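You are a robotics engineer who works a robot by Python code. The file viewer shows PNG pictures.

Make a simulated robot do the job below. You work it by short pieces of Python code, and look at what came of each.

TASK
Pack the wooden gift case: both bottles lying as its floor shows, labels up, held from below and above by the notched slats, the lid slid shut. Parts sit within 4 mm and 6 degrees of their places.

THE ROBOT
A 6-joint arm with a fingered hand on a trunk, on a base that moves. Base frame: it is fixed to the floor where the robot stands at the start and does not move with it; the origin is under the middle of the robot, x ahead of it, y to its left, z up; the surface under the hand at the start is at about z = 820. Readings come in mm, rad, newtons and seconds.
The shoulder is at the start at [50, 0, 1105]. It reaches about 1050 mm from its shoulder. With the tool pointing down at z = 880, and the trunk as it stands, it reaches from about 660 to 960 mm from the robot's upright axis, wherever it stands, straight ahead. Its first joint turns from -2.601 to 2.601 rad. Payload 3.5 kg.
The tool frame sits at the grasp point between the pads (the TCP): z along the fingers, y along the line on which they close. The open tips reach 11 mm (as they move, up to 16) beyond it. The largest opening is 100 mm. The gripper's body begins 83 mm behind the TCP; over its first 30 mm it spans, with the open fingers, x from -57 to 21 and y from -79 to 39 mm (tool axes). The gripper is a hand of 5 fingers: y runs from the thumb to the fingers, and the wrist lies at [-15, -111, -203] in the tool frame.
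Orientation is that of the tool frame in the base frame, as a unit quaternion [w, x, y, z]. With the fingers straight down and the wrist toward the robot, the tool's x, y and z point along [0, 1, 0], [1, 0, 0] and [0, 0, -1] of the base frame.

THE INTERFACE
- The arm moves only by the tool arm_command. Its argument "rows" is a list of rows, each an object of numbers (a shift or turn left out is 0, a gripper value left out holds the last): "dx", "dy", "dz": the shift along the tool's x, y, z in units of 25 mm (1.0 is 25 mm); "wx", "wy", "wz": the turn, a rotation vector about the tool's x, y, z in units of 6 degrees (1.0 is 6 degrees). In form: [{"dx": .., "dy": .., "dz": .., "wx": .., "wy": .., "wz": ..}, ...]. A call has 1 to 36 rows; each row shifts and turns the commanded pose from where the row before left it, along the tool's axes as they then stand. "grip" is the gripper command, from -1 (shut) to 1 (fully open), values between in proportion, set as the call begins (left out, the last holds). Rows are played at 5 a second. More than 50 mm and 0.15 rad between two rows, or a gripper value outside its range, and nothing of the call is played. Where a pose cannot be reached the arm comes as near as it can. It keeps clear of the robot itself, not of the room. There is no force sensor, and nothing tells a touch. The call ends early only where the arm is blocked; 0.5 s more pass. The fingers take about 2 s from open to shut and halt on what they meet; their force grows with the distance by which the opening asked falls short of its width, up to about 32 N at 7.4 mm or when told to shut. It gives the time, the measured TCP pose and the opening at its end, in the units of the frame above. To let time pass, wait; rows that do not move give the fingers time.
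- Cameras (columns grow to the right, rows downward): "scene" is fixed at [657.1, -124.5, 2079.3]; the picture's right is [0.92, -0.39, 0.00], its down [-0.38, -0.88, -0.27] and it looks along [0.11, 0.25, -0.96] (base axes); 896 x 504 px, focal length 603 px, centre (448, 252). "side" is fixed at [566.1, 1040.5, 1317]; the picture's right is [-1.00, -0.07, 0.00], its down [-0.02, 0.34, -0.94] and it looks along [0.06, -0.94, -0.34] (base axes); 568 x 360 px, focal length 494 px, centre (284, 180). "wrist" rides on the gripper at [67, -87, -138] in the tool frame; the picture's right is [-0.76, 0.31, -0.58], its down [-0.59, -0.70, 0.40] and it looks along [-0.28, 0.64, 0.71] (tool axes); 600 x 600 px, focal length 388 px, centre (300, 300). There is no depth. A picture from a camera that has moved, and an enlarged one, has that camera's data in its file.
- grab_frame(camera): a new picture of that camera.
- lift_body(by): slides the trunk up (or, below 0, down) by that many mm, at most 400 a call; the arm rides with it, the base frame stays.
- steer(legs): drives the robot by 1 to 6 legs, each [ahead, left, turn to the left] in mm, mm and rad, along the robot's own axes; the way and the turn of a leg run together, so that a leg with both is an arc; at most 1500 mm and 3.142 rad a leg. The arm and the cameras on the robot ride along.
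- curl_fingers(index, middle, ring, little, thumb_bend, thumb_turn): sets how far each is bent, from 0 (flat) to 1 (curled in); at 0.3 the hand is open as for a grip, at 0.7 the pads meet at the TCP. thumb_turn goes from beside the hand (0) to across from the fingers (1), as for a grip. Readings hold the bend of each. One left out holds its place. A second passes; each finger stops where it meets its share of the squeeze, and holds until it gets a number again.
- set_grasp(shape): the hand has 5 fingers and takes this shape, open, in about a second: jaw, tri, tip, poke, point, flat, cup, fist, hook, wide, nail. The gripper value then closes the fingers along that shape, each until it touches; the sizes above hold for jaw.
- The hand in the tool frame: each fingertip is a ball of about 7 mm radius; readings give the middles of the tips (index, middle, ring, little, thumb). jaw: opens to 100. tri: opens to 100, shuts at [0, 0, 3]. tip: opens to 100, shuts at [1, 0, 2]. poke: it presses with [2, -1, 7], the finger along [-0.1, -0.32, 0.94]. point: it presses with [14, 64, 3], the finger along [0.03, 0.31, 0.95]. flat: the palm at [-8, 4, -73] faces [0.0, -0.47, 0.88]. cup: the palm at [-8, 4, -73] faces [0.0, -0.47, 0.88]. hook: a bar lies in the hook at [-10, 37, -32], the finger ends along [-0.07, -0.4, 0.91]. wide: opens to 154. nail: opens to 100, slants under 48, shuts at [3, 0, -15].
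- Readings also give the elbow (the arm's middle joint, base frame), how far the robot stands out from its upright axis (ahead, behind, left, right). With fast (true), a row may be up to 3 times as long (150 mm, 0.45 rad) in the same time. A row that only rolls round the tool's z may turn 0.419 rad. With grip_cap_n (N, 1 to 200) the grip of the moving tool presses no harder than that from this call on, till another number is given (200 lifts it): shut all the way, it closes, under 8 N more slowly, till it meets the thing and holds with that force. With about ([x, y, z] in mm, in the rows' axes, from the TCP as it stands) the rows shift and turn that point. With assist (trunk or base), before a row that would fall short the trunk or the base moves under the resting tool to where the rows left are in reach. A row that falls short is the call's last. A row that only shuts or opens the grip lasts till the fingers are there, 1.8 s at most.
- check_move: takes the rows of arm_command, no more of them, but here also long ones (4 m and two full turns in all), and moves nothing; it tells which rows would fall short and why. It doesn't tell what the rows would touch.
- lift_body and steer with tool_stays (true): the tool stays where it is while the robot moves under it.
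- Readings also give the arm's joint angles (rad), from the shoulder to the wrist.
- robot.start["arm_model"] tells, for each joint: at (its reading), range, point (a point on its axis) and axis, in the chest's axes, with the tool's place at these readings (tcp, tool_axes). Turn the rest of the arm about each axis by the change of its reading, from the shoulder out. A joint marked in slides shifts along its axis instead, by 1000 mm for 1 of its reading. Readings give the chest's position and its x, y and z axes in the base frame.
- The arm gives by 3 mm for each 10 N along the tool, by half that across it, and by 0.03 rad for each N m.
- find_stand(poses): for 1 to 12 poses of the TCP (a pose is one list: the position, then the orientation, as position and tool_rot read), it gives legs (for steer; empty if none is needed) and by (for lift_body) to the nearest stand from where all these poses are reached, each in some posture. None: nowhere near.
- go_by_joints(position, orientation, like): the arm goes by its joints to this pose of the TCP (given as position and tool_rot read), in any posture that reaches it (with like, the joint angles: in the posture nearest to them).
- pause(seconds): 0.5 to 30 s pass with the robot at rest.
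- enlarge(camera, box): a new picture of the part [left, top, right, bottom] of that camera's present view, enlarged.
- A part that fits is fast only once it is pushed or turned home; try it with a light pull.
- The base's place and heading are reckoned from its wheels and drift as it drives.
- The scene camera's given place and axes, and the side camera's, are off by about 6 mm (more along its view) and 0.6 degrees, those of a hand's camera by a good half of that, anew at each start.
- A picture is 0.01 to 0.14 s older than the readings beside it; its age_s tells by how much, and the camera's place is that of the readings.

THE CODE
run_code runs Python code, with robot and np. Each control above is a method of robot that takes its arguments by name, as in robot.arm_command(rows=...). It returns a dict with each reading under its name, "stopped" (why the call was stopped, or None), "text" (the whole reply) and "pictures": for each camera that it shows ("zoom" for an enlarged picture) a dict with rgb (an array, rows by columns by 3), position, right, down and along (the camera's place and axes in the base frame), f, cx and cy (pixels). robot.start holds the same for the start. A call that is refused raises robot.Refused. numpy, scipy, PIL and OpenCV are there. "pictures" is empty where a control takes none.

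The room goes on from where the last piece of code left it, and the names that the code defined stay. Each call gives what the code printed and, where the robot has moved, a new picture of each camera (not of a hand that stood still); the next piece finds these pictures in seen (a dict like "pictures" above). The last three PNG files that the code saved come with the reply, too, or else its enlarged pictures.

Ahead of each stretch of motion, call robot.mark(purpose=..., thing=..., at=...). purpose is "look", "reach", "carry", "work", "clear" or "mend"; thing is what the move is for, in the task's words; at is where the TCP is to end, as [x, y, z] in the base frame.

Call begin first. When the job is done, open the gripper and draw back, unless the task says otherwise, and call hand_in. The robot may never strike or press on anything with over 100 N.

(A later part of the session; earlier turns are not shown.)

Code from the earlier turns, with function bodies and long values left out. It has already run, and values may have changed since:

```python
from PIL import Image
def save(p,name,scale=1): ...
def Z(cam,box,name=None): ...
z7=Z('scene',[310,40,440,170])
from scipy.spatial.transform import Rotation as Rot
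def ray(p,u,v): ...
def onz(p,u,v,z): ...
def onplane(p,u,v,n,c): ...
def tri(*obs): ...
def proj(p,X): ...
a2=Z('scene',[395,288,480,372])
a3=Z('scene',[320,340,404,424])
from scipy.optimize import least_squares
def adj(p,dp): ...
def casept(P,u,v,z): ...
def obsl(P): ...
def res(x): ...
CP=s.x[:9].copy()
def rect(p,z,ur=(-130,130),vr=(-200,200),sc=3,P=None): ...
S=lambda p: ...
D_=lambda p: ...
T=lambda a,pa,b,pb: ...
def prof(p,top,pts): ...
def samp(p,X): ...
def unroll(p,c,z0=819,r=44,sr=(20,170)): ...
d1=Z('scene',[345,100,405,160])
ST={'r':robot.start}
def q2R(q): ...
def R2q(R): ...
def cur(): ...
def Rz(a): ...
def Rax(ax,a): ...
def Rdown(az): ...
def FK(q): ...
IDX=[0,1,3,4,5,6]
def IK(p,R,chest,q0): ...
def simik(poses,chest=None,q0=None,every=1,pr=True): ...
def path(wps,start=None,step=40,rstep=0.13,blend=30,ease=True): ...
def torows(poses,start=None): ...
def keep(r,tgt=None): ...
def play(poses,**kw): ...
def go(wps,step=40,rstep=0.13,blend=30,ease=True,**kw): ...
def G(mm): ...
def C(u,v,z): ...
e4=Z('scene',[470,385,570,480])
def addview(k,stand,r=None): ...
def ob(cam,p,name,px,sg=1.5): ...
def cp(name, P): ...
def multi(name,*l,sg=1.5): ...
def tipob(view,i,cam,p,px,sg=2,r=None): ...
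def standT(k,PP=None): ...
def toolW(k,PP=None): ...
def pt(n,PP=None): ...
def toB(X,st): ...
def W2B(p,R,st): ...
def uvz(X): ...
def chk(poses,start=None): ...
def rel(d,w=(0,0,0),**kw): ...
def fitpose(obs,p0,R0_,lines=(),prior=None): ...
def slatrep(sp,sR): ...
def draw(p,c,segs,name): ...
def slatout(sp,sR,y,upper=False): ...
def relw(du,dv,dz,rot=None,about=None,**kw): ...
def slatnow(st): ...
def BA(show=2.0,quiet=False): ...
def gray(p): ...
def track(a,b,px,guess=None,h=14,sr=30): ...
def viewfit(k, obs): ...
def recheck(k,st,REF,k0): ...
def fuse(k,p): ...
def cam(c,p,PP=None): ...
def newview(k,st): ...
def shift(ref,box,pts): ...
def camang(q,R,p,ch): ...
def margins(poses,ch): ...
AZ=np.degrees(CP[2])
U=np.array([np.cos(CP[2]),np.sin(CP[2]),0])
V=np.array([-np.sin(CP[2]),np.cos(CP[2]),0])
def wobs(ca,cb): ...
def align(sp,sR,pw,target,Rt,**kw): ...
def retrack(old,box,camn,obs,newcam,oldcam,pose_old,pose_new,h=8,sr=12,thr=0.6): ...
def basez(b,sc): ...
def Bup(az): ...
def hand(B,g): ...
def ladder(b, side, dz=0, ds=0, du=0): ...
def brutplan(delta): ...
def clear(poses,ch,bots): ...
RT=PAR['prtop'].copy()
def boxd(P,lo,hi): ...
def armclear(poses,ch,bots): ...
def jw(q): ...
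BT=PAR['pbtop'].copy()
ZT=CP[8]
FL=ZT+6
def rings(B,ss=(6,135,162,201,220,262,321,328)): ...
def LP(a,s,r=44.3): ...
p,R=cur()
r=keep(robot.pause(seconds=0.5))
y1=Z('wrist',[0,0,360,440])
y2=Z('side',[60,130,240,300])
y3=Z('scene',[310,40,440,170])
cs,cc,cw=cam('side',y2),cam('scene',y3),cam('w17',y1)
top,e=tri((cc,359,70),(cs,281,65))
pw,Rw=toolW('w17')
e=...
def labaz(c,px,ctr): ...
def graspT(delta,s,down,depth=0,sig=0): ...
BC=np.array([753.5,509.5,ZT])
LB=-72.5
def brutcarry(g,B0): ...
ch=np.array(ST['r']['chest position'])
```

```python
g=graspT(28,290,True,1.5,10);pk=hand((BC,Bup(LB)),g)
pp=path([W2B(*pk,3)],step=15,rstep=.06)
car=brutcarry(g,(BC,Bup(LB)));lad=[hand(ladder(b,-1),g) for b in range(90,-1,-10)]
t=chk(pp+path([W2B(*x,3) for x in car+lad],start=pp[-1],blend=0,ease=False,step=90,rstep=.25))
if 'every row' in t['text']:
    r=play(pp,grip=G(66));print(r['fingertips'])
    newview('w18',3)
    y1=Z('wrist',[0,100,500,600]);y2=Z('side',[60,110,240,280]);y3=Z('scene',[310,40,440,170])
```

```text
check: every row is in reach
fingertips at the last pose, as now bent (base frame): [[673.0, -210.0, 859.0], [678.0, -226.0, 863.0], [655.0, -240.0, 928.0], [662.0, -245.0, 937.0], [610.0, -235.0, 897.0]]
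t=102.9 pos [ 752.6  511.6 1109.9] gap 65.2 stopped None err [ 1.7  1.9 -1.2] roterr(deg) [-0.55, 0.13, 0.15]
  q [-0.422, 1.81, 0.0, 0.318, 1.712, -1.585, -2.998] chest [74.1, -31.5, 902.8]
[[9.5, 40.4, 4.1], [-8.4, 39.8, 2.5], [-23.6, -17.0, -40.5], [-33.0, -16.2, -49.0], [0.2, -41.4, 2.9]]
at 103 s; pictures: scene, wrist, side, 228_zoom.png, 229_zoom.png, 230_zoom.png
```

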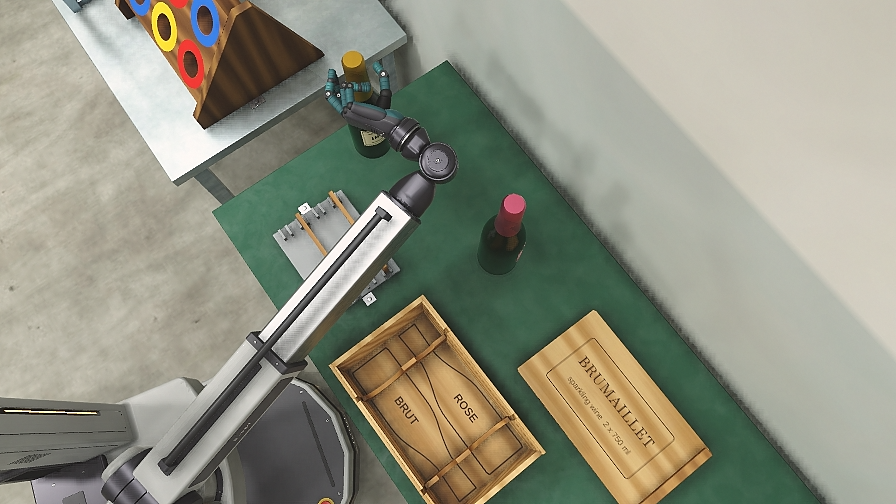

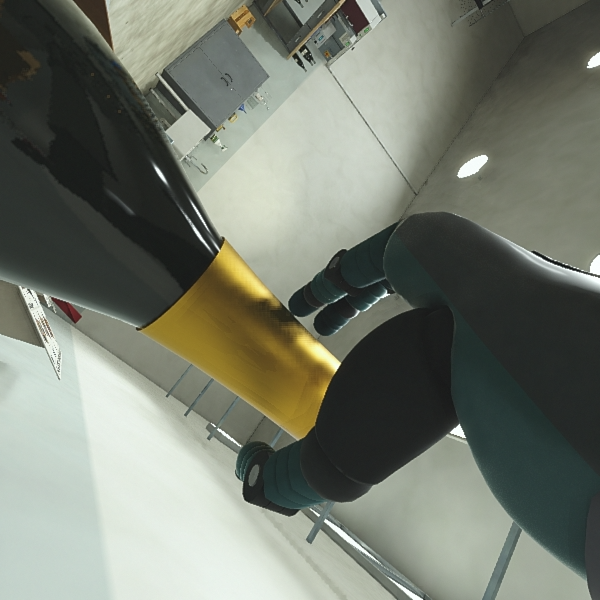

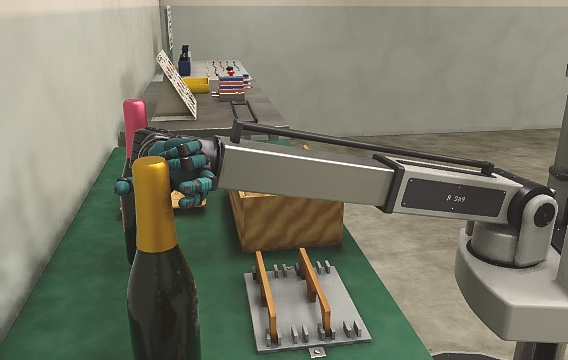

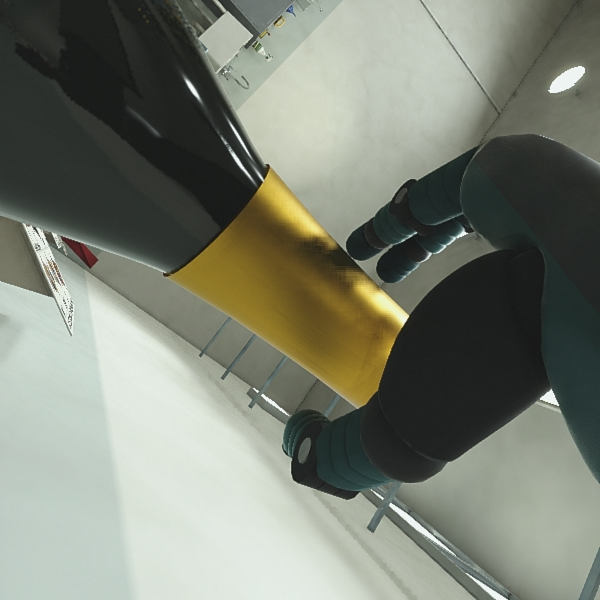

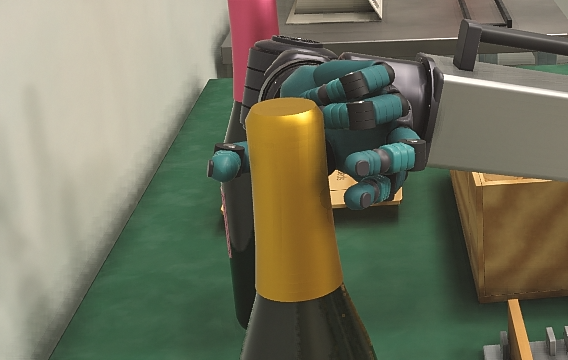

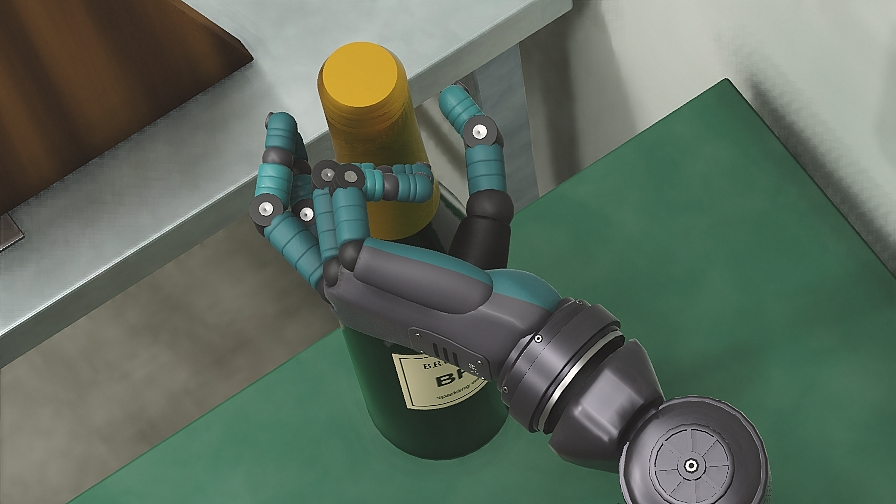

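```python
cs,cc,cw=cam('side',y2),cam('scene',y3),cam('w18',y1)
top,e=tri((cc,360,74),(cs,281,107));print('top',top,e)
pw,Rw=toolW('w18');tips=np.array(ST['r']['fingertips'])
print('neck in tool',Rw.T@(np.array([top[0],top[1],ZT+290])-pw))
for n,a,b,i in(('mid',(281,127),(361,165),1),('thumb',(454,100),(224,165),4)):
    X,e=tri((cc,*a),(cs,*b));print(n,Rw.T@(X-pw),tips[i],e)
print(labaz(cc,(392,353),top),labaz(cc,(407,408),top))
BC=np.array([top[0],top[1],ZT]);B0=(BC,Bup(LB))
draw(y1,cw,rings(B0,(162,182,201,222,262,297)),'a.png');draw(y3,cc,rings(B0,(0,6,222,321,328)),'b.png')
```

```text
top [ 755.6  510.8 1149.3] [0.4, 0.4]
neck in tool [-1.8 -2.1  1.5]
mid [-10.5  40.9   2.7] [-8.4 39.8  2.5] [1.0, 1.0]
thumb [ -3.  -41.2   2.5] [  0.2 -41.4   2.9] [0.4, 0.4]
(np.float64(-125.96529111998969), np.float64(138.0272237679627)) (np.float64(-126.7694476456966), np.float64(71.81171731418738))
at 103 s; pictures: a.png, b.png
```

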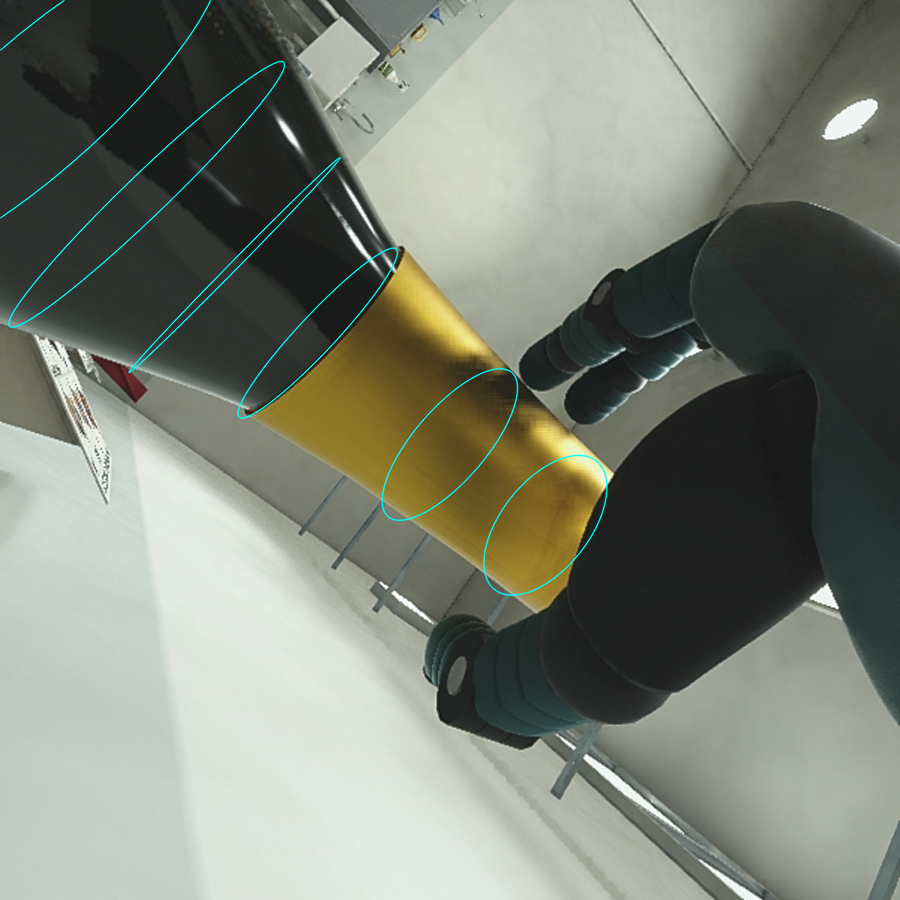

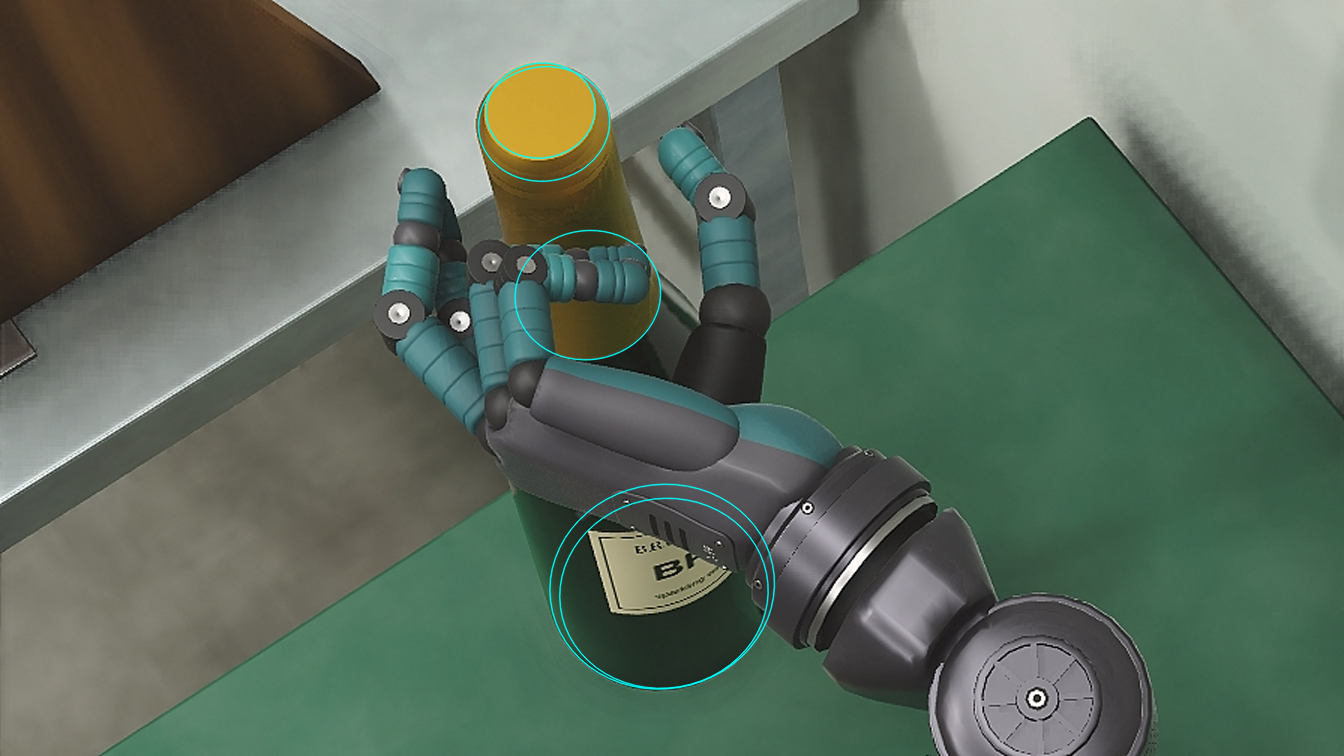

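```python
LB=-71.7
r=keep(robot.arm_command(rows=[{}],grip=-1,grip_cap_n=200));print(r['fingertips'],r['bend'])
def toptri(gs,gc):
    a=Z('side',[60,110,240,280]);b=Z('scene',[310,40,440,170])
    qa,sa=track(y2,a,(281,107),gs,h=22,sr=30);qb,sb=track(y3,b,(360,74),gc,h=36,sr=30)
    X,e=tri((cam('side',a),*qa),(cam('scene',b),*qb));print('top',X,e,round(sa,2),round(sb,2));return X,qa,qb
X0,qa,qb=toptri((281,107),(360,74))
w0=Z('wrist',[0,100,500,600])
robot.mark(purpose='carry',thing='Brut bottle',at=toB(lad[-1][0],3).tolist())
p,R=cur();r=go([(p+[0,0,16],R)],step=4,ease=False);print(r['fingertips'])
X1,qa,qb=toptri(qa-[0,25],qb-[0,12])
r=keep(robot.pause(seconds=1.0));print(r['fingertips'])
X2,qa,qb=toptri(qa,qb)
w1=Z('wrist',[0,100,500,600])
print(track(w0,w1,(268,166),h=9,sr=25),track(w0,w1,(166,273),h=9,sr=25))
```

```text
t=105.0 pos [ 753.1  511.8 1110. ] gap 32.2 stopped None
  q [-0.422, 1.81, 0.0, 0.318, 1.712, -1.585, -3.0] chest [74.1, -31.5, 902.8]
[[7.4, 24.8, 4.6], [-8.0, 25.3, 4.0], [-24.1, -18.5, -46.1], [-32.5, -17.1, -56.3], [-0.5, -25.6, 2.8]] [0.56, 0.56, 0.97, 1.0, 0.55, 1.0]
top [ 755.8  510.9 1149.2] [0.5, 0.5] 1.0 1.0
t=106.8 pos [ 752.9  511.4 1125.4] gap 30.5 stopped None err [-0.2 -0.4 -0.6] roterr(deg) [0.04, 0.45, 0.04]
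  q [-0.422, 1.831, 0.0, 0.319, 1.716, -1.581, -2.976] chest [73.9, -30.0, 902.8]
[[7.4, 24.8, 4.6], [-10.7, 24.2, 4.4], [-23.7, -19.0, -54.8], [-32.4, -17.0, -62.8], [3.0, -26.0, 2.6]]
top [ 757.5  510.  1162.5] [0.9, 0.9] 0.94 0.97
t=107.8 pos [ 753.1  511.3 1125.3] gap 30.5 stopped None
  q [-0.422, 1.831, 0.0, 0.319, 1.717, -1.58, -2.974] chest [73.9, -30.0, 902.8]
[[9.2, 24.4, 4.4], [-9.1, 23.7, 4.1], [-23.7, -19.0, -54.8], [-32.4, -17.0, -62.8], [1.6, -25.9, 4.0]]
top [ 756.7  510.2 1163.4] [0.6, 0.6] 0.96 0.98
(array([267.8, 159.4]), 0.9742058515548706) (array([163.1, 263.4]), 0.9723636507987976)
at 108 s; pictures: scene, wrist, side, 240_zoom.png, 241_zoom.png, 242_zoom.png
```

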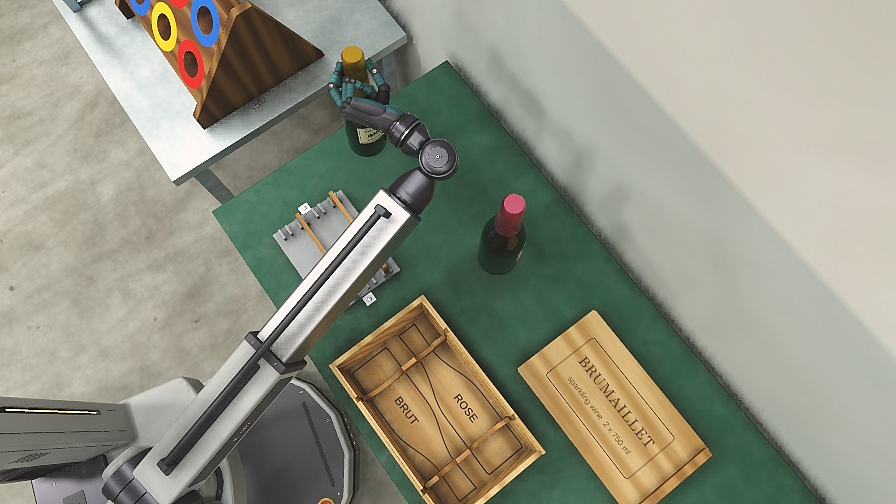

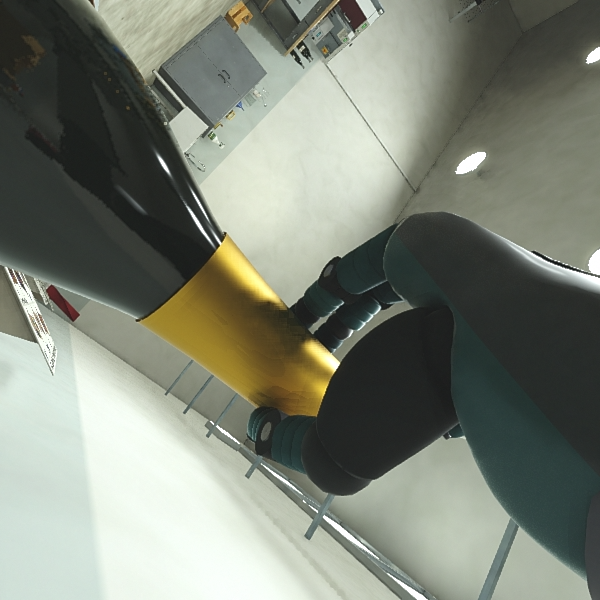

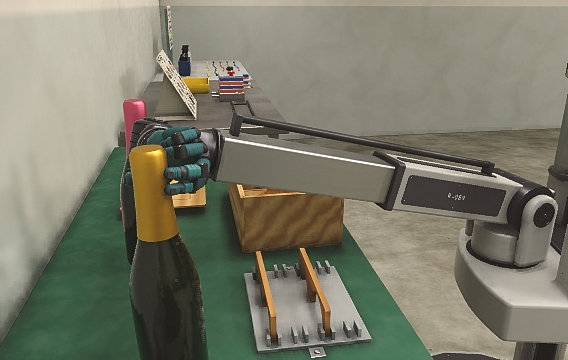

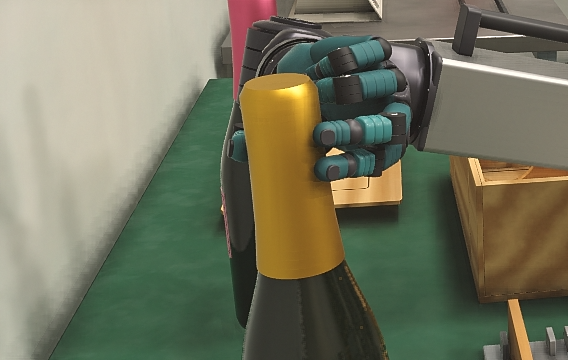

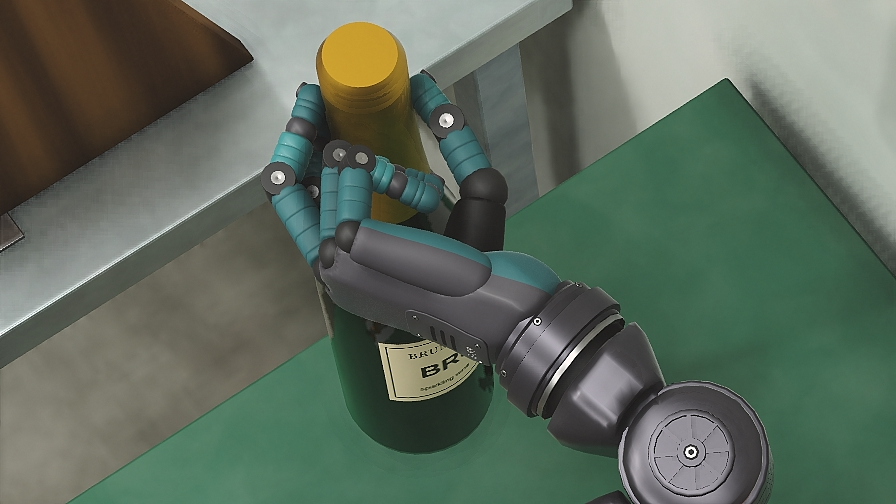

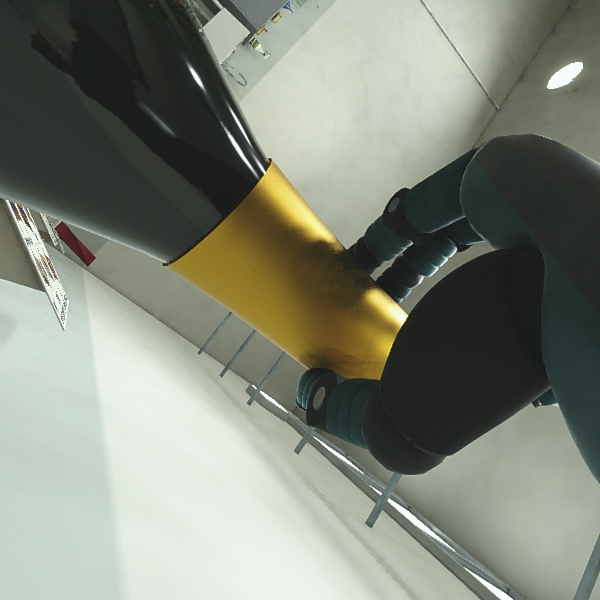

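```python
newview('w19',3);pw,Rw=toolW('w19')
Bn=(BC+[0,0,14],Bup(LB));g=(Bn[1].T@(pw-Bn[0]),Bn[1].T@Rw);print(g[0])
car=brutcarry(g,(BC,Bup(LB)))
pp=path([W2B(*x,3) for x in car],step=29,rstep=.108,blend=45);print(len(pp))
bots=[(p_-R_@g[1].T@g[0]) for p_,R_ in pp]
print('to rose',min(np.linalg.norm(b[:2]-RT[:2]) for b in bots)-88,'base z near case',[int(b[2]) for b in bots if uvz(b)[1]<240])
print(armclear(pp,ST['r']['chest position'],[RT]).min(0))
t=chk(pp)
if 'every row' in t['text']:
    r=play(pp);print(r['fingertips']);newview('w20',3)
    w2=Z('wrist',[0,100,500,600]);print(track(w1,w2,(268,159),h=9,sr=25),track(w1,w2,(163,263),h=9,sr=25))
```

```text
[ -0.   -2.2 289.9]
34
to rose 112.20013647238676 base z near case [967, 967, 967, 967, 967, 967, 967, 967, 967, 967]
[ 23.2 114.8 110.1 219.8  90.1]
check: every row is in reach
fingertips at the last pose, as now bent (base frame): [[601.0, 4.0, 1248.0], [600.0, 7.0, 1266.0], [573.0, 76.0, 1269.0], [577.0, 85.0, 1277.0], [552.0, 18.0, 1254.0]]
t=115.9 pos [ 576.5   14.9 1255.8] gap 30.9 stopped None err [-3.6  0.2 -2.1] roterr(deg) [0.11, -0.28, -0.01]
  q [-0.59, 2.18, 0.0, 0.103, -1.796, -1.648, -0.717] chest [74.1, -31.5, 903.0]
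[[7.9, 23.8, 3.9], [-9.1, 24.8, 3.9], [-23.7, -19.0, -54.8], [-32.4, -17.0, -62.8], [-0.2, -26.2, 2.9]]
(array([259.5, 155. ]), 0.8064568638801575) (array([153.3, 262.4]), 0.8706806302070618)
at 116 s; pictures: scene, wrist, side, 248_zoom.png
```

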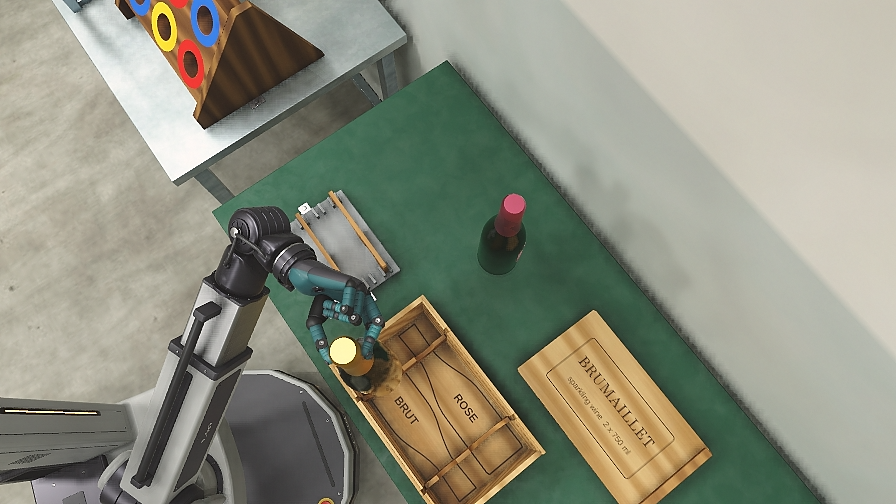

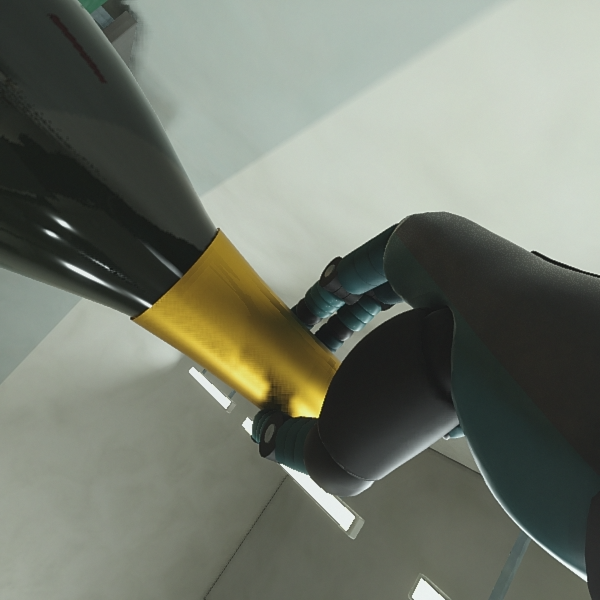

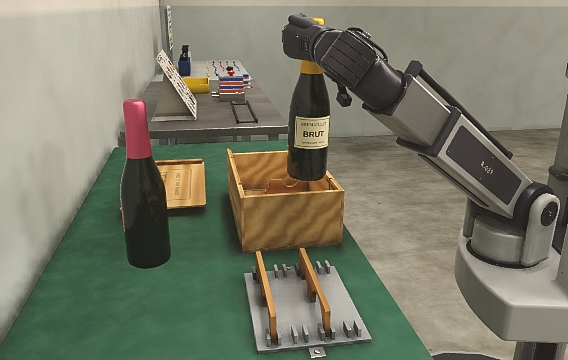

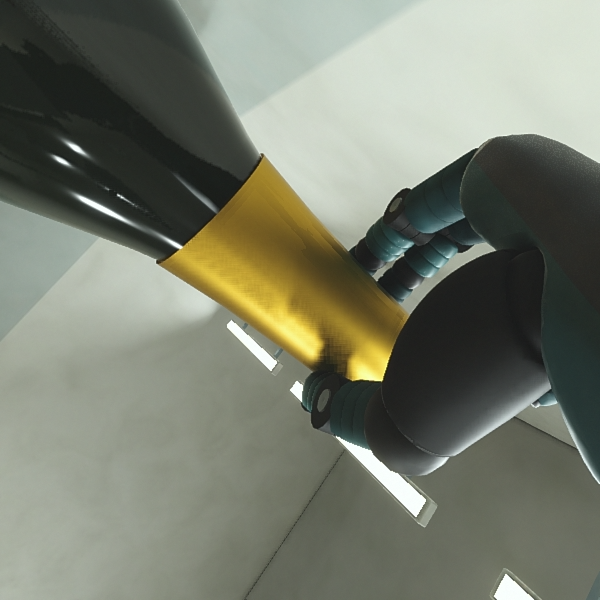

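```python
A1=Z('side',[270,105,345,195]);A2=Z('scene',[315,325,415,410]);A3=Z('side',[275,5,345,85])
```

```text
at 116 s; pictures: 250_zoom.png, 251_zoom.png, 252_zoom.png
```

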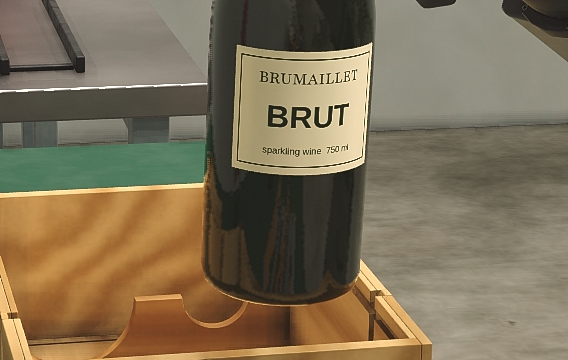

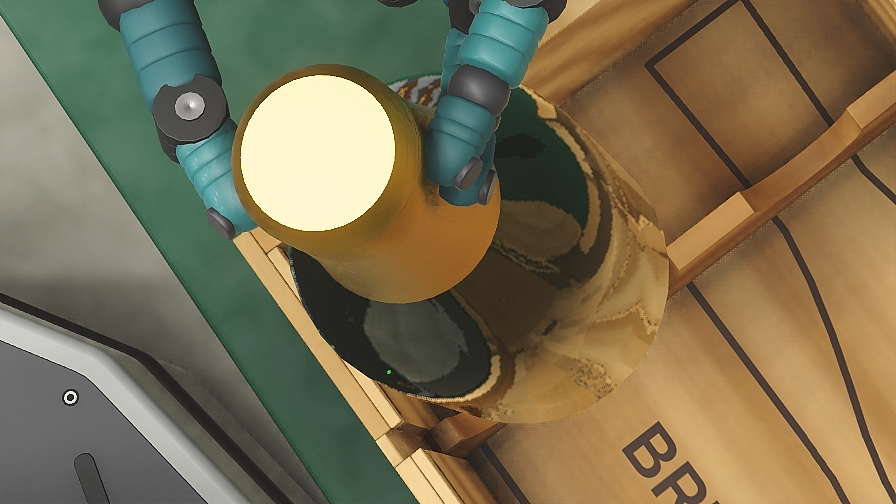

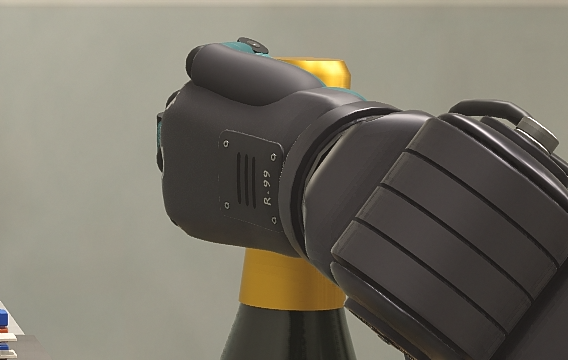

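```python
PROF=np.array([(0,41),(6,44),(135,44),(150,42.6),(162,40.6),(182,35),(201,29.6),(222,24),(262,22.2),(297,20.8),(321,20),(328,16.5)])
PP_=np.vstack([[0,0],PROF,[328,0]])
def sdist(S,Rr):
    P=np.stack([S,Rr],-1)[:,None,:];A=PP_[:-1][None];B=PP_[1:][None];t=np.clip(((P-A)*(B-A)).sum(-1)/((B-A)**2).sum(-1),0,1)
    d=np.linalg.norm(P-A-t[...,None]*(B-A),axis=-1).min(1)
    ins=(S>0)&(S<328)&(Rr<np.interp(S,*PROF.T));return np.where(ins,-d,d)
def fitbottle(B,pts,sil,prior=None):
    def f(x):
        R=Rot.from_rotvec(x[3:]).as_matrix()@B[1];o=B[0]+x[:3];r=[]
        for c,px,X in pts:
            W=o+R@np.array(X,float);r+=list((proj(c,W)-px)*np.linalg.norm(W-c['position'])/c['f'])
        for c,px in sil:
            a,d=ray(c,*px);a=R.T@(a-o);d=R.T@d;t0=(np.array([0,0,160])-a)@d;P=a+d*(t0+np.arange(-200,200,0.7))[:,None]
            r.append(sdist(P[:,2],np.hypot(P[:,0],P[:,1])).min())
        return np.r_[r,x/np.array(prior or [50,50,50,.5,.5,.5])]
    s=least_squares(f,np.zeros(6),x_scale=[1,1,1,.01,.01,.01],diff_step=None,loss='soft_l1',f_scale=.7);print('res mm',s.fun[:-6])
    return B[0]+s.x[:3],Rot.from_rotvec(s.x[3:]).as_matrix()@B[1]
def brep(B):
    print('base',uvz(B[0]),'top',uvz(B[0]+328*B[1][:,2]),'label dir(u,v,z)',np.round([B[1][:,0]@U,B[1][:,0]@V,B[1][2,0]],3).tolist())
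AZ=np.degrees(CP[2]);U=np.array([np.cos(CP[2]),np.sin(CP[2]),0]);V=np.array([-np.sin(CP[2]),np.cos(CP[2]),0])
c1_,c2_,c3_=cam('side',A1),cam('scene',A2),cam('side',A3)
pts=[(c1_,(236,45),LP(-55,138.2)),(c1_,(231,166),LP(-55,73.5)),(c1_,(373,42),LP(55,138.2)),(c1_,(366,163),LP(55,73.5)),(c2_,(318,153),(0,0,328))]
sil=[(c1_,(207,80)),(c1_,(202,250)),(c1_,(361,250)),(c1_,(280,305)),(c2_,(668,270)),(c2_,(545,423)),(c2_,(630,381)),(c2_,(316,335)),(c2_,(420,400)),(c2_,(580,125)),(c3_,(320,59)),(c3_,(351,80)),(c3_,(241,290))]
Bh=fitbottle(ladder(90,-1,dz=968-FL-28),pts,sil);brep(Bh)
pw,Rw=toolW('w20');gB=(Bh[1].T@(pw-Bh[0]),Bh[1].T@Rw);print(gB[0],np.round(gB[1],3).tolist())
print('neck in tool',Rw.T@(Bh[0]+290*Bh[1][:,2]-pw))
draw(A2,c2_,rings(Bh,(0,6,135,162,222,321,328)),'a.png');draw(w2,cam('w20',w2),rings(Bh,(162,182,201,222,262)),'b.png')
```

```text
res mm [ 0.1 -0.1  0.1  0.1  0.   0.3 -0.5 -0.3 -0.5  0.1  0.2 -0.4 -0.8 -0.1 -0.4 -0.2  0.9  1.1 -0.4  0.4 -0.1  0.4 -0.2]
base [-43.  113.5 963.6] top [ -51.3  122.3 1291.4] label dir(u,v,z) [-0.013, 1.0, -0.027]
[  0.6  -0.5 292.3] [[-0.121, -0.491, -0.863], [0.092, -0.871, 0.483], [-0.988, -0.02, 0.151]]
neck in tool [ 2.4 -0.1  0.4]
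at 116 s; pictures: a.png, b.png
```

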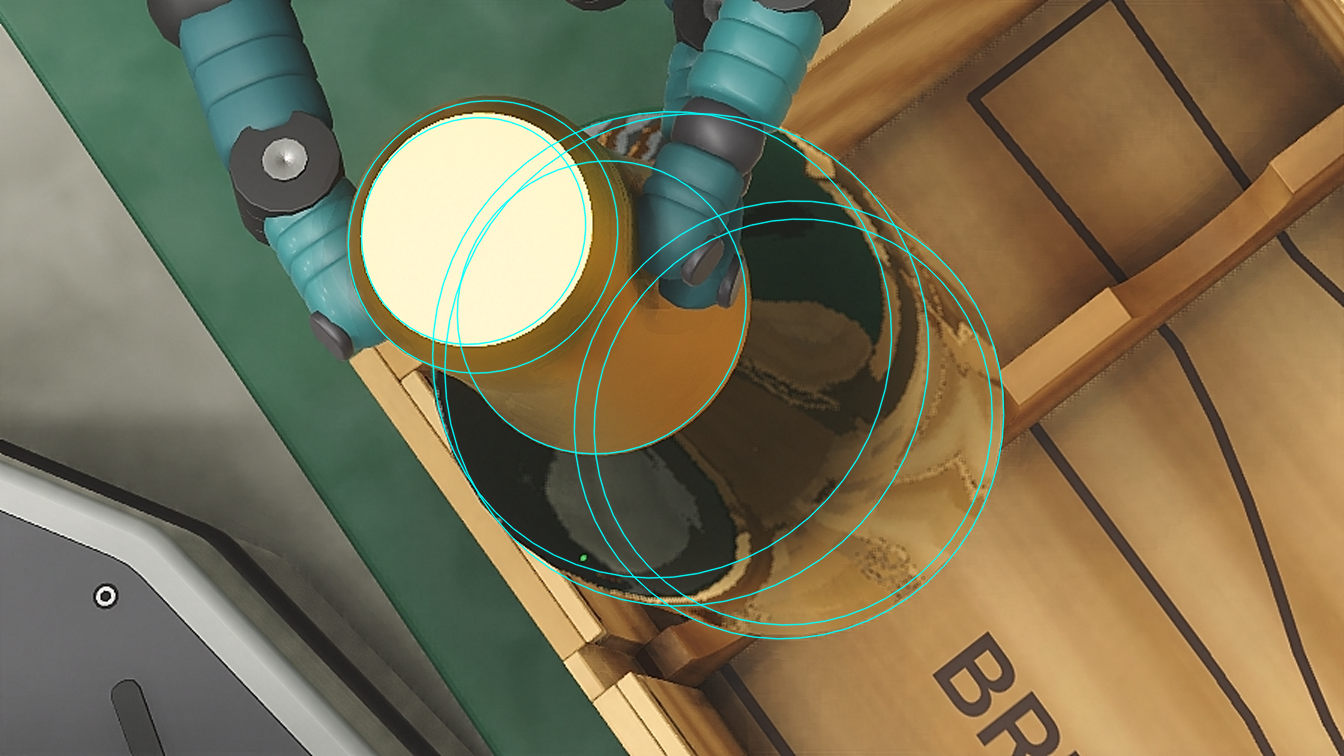

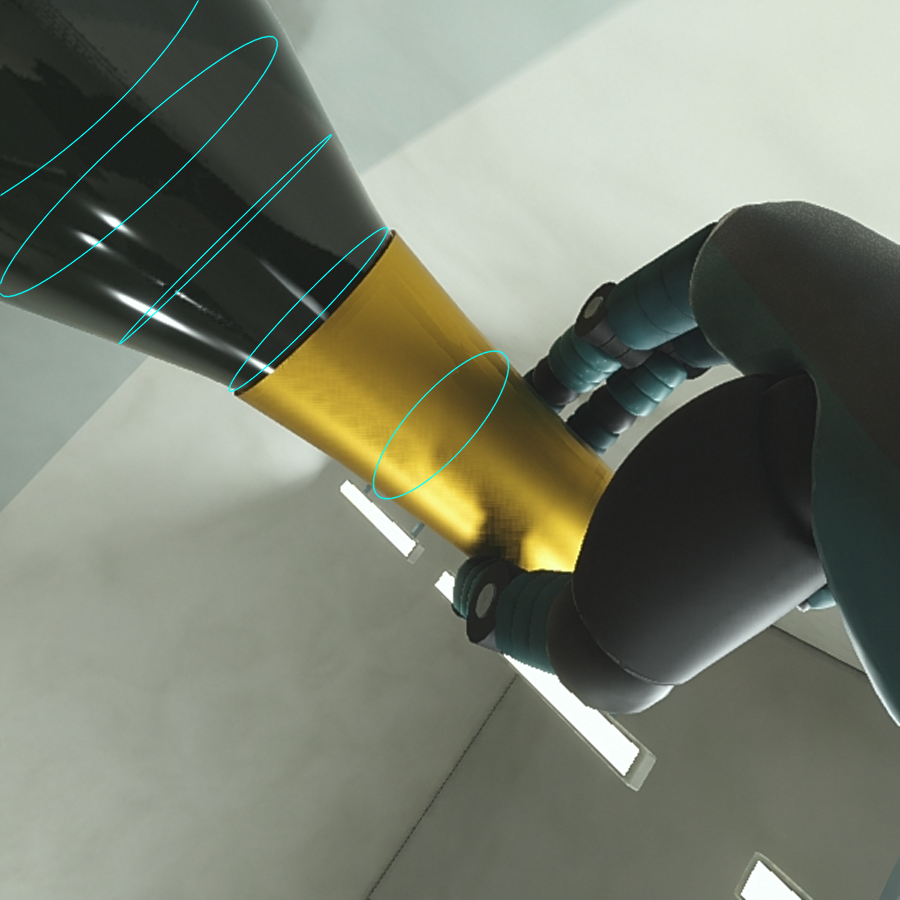

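```python
FL=ZT+6
def casemove():
    o=[]
    for ref,box,px in((a2,[395,288,480,372],(361,44)),(a3,[320,340,404,424],(252,153)),(e4,[470,385,570,480],(580,359))):
        z=Z('scene',box);q,s=track(ref,z,px,h=14,sr=45);c=cam('scene',z);d=uvz(onz(c,*q,CP[5]))-uvz(onz(c,*px,CP[5]));o.append((np.round(d[:2],1).tolist(),round(s,2)))
    print('case corners moved',o)
wp=[W2B(*hand(ladder(90,-1,dz=d),gB),3) for d in(100,6)]
pp=path(wp,step=16,rstep=.03,blend=10);print(len(pp));t=chk(pp)
if 'every row' in t['text']:
    r=play(pp);print(r['fingertips']);newview('w21',3);casemove()
    A1=Z('side',[265,105,355,205]);A2=Z('scene',[320,325,420,410]);A3=Z('wrist',[0,100,500,600])
```

```text
9
check: every row is in reach
fingertips at the last pose, as now bent (base frame): [[601.0, 4.0, 1146.0], [602.0, 7.0, 1163.0], [576.0, 76.0, 1168.0], [581.0, 85.0, 1176.0], [554.0, 19.0, 1154.0]]
t=118.0 pos [ 579.6   15.1 1152.1] gap 30.3 stopped None err [ 1.4  0.2 -1.5] roterr(deg) [0.3, 0.39, -0.0]
  q [-0.586, 2.03, 0.0, 0.058, -1.752, -1.703, -0.592] chest [74.0, -31.4, 903.0]
[[9.8, 24.2, 3.7], [-9.1, 24.8, 3.9], [-23.7, -19.0, -54.8], [-32.4, -17.0, -62.8], [3.3, -26.2, 3.5]]
case corners moved [([0.2, 0.1], 1.0), ([0.2, -0.1], 1.0), ([0.4, 0.1], 1.0)]
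at 118 s; pictures: scene, wrist, side, 259_zoom.png, 260_zoom.png, 261_zoom.png
```

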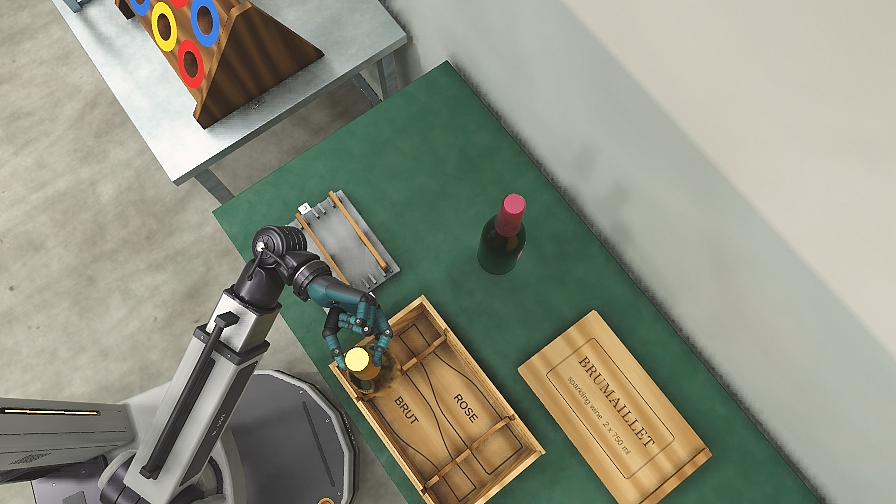

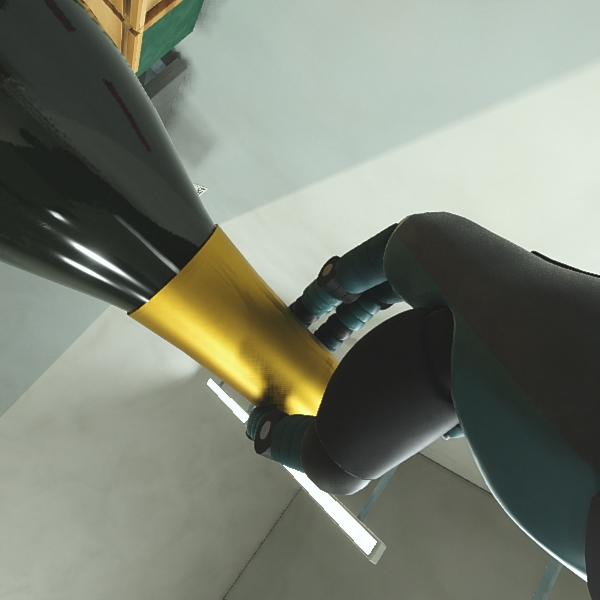

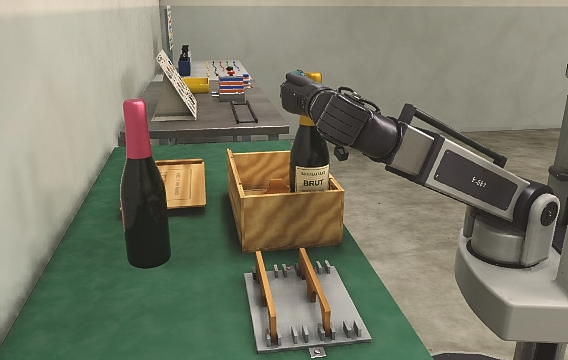

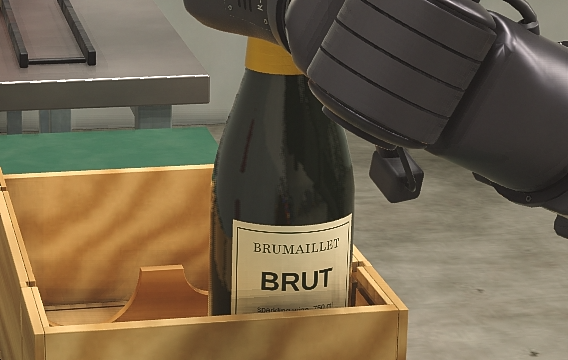

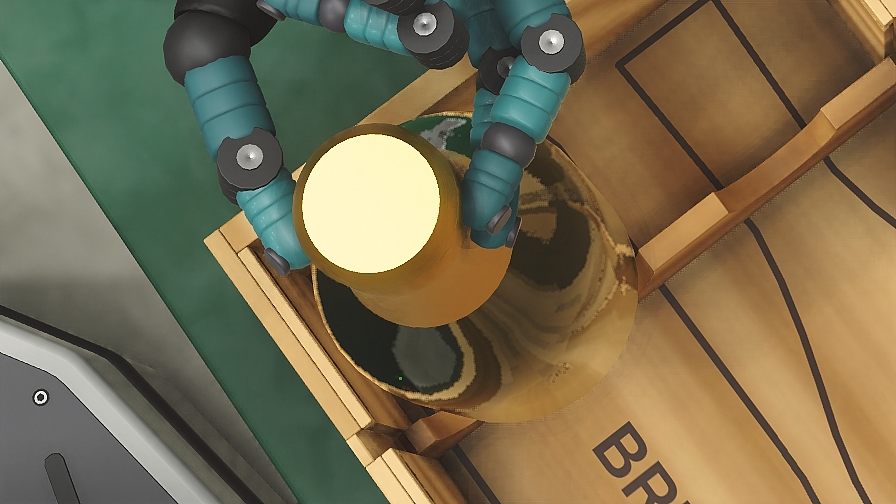

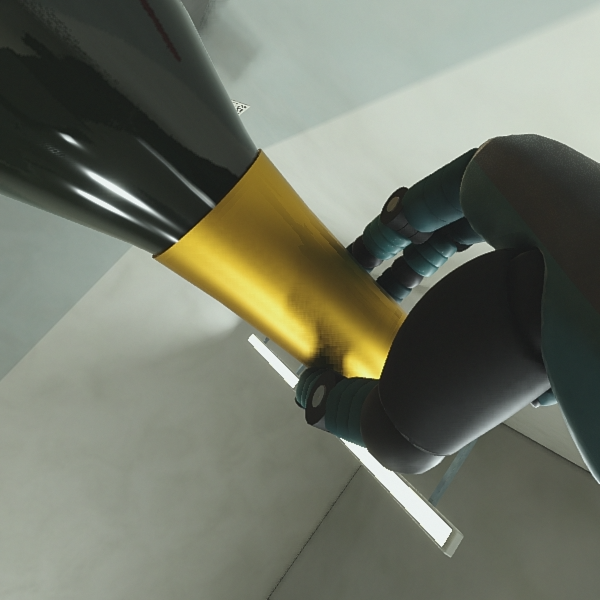

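```python
c1_,c2_=cam('side',A1),cam('scene',A2)
pts=[(c1_,(233,219),LP(-55,138.2)),(c1_,(352,212),LP(55,138.2)),(c2_,(371,203),(0,0,328))]
sil=[(c1_,(210,250)),(c1_,(354,200)),(c1_,(208,300)),(c1_,(245,66)),(c2_,(637,285)),(c2_,(520,421)),(c2_,(600,380)),(c2_,(330,338)),(c2_,(400,397)),(c2_,(550,142))]
Bh=fitbottle(ladder(90,-1,dz=6),pts,sil);brep(Bh);brep(ladder(90,-1))
pw,Rw=toolW('w21');gB=(Bh[1].T@(pw-Bh[0]),Bh[1].T@Rw);print(gB[0],np.round(gB[1],3).tolist())
print('neck in tool',Rw.T@(Bh[0]+290*Bh[1][:,2]-pw))
```

```text
res mm [-0.  -0.2  0.4  0.2  0.   0.  -0.6 -0.7  0.2 -0.  -0.1 -0.2  0.1  0.6 -0.4 -0.5]
base [-46.5 122.8 858.3] top [ -48.5  119.6 1186.3] label dir(u,v,z) [-0.012, 1.0, 0.009]
base [-49.  121.3 855.3] top [ -49.   121.3 1183.3] label dir(u,v,z) [0.0, 1.0, 0.0]
[  0.6  -0.8 293.6] [[-0.124, -0.503, -0.856], [0.103, -0.864, 0.493], [-0.987, -0.027, 0.159]]
neck in tool [ 3.7 -0.3  0.3]
at 118 s; pictures: none, as the robot has not moved
```

```python
def gsig(g,extra,piv=np.array([0,0,3.])):
    # turn the hand about its pinch axis, toward the bottle's base
    Q=g[1]@Rax([0,1,0],extra)
    if extra and (Q[2,2]-g[1][2,2])*extra<0: Q=g[1]@Rax([0,1,0],-extra)
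    return g[0]+g[1]@piv-Q@piv,Q
gB=(gB[0]-[0,0,0.6],gB[1])
def ladposes(bs,side,g,ex,st,dz=1.0,**kw): return [W2B(*hand(ladder(b,side,dz=dz,**kw),gsig(g,ex(b))),st) for b in bs]
ex=lambda b:np.interp(b,[20,85],[10,0])
pp=ladposes([89,87,84]+list(np.arange(80.5,47,-3.5))+[46.5,45],-1,gB,ex,3)
t=chk(pp+ladposes(range(40,-1,-10),-1,gB,ex,3))
print(armclear(pp,ST['r']['chest position'],[RT]).min(0))
if 'every row' in t['text']:
    r=play(pp);print(r['fingertips']);newview('w22',3);casemove()
    A1=Z('side',[245,95,365,205]);A2=Z('scene',[330,325,480,450]);A3=Z('wrist',[0,100,500,600])
```

```text
check: every row is in reach
fingertips at the last pose, as now bent (base frame): [[659.0, -216.0, 864.0], [666.0, -234.0, 870.0], [657.0, -230.0, 944.0], [666.0, -234.0, 952.0], [620.0, -234.0, 892.0]]
[101.2 168.3 183.  100.5 255.6]
t=121.5 pos [ 629.6 -179.  1077.6] gap 29.7 stopped None err [ 1.9 -5.1  5. ] roterr(deg) [-0.53, -1.17, -0.08]
  q [-0.072, 2.161, 0.0, 0.075, -0.92, -1.63, -0.721] chest [73.0, -32.7, 903.5]
[[9.4, 25.5, 3.9], [-10.3, 23.7, 4.5], [-23.7, -19.0, -54.8], [-32.4, -17.0, -62.8], [-0.9, -25.3, 2.4]]
case corners moved [([0.3, 5.3], 0.99), ([10.2, -9.7], 0.79), ([-0.3, 5.4], 1.0)]
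at 121 s; pictures: scene, wrist, side, 269_zoom.png, 270_zoom.png, 271_zoom.png
```

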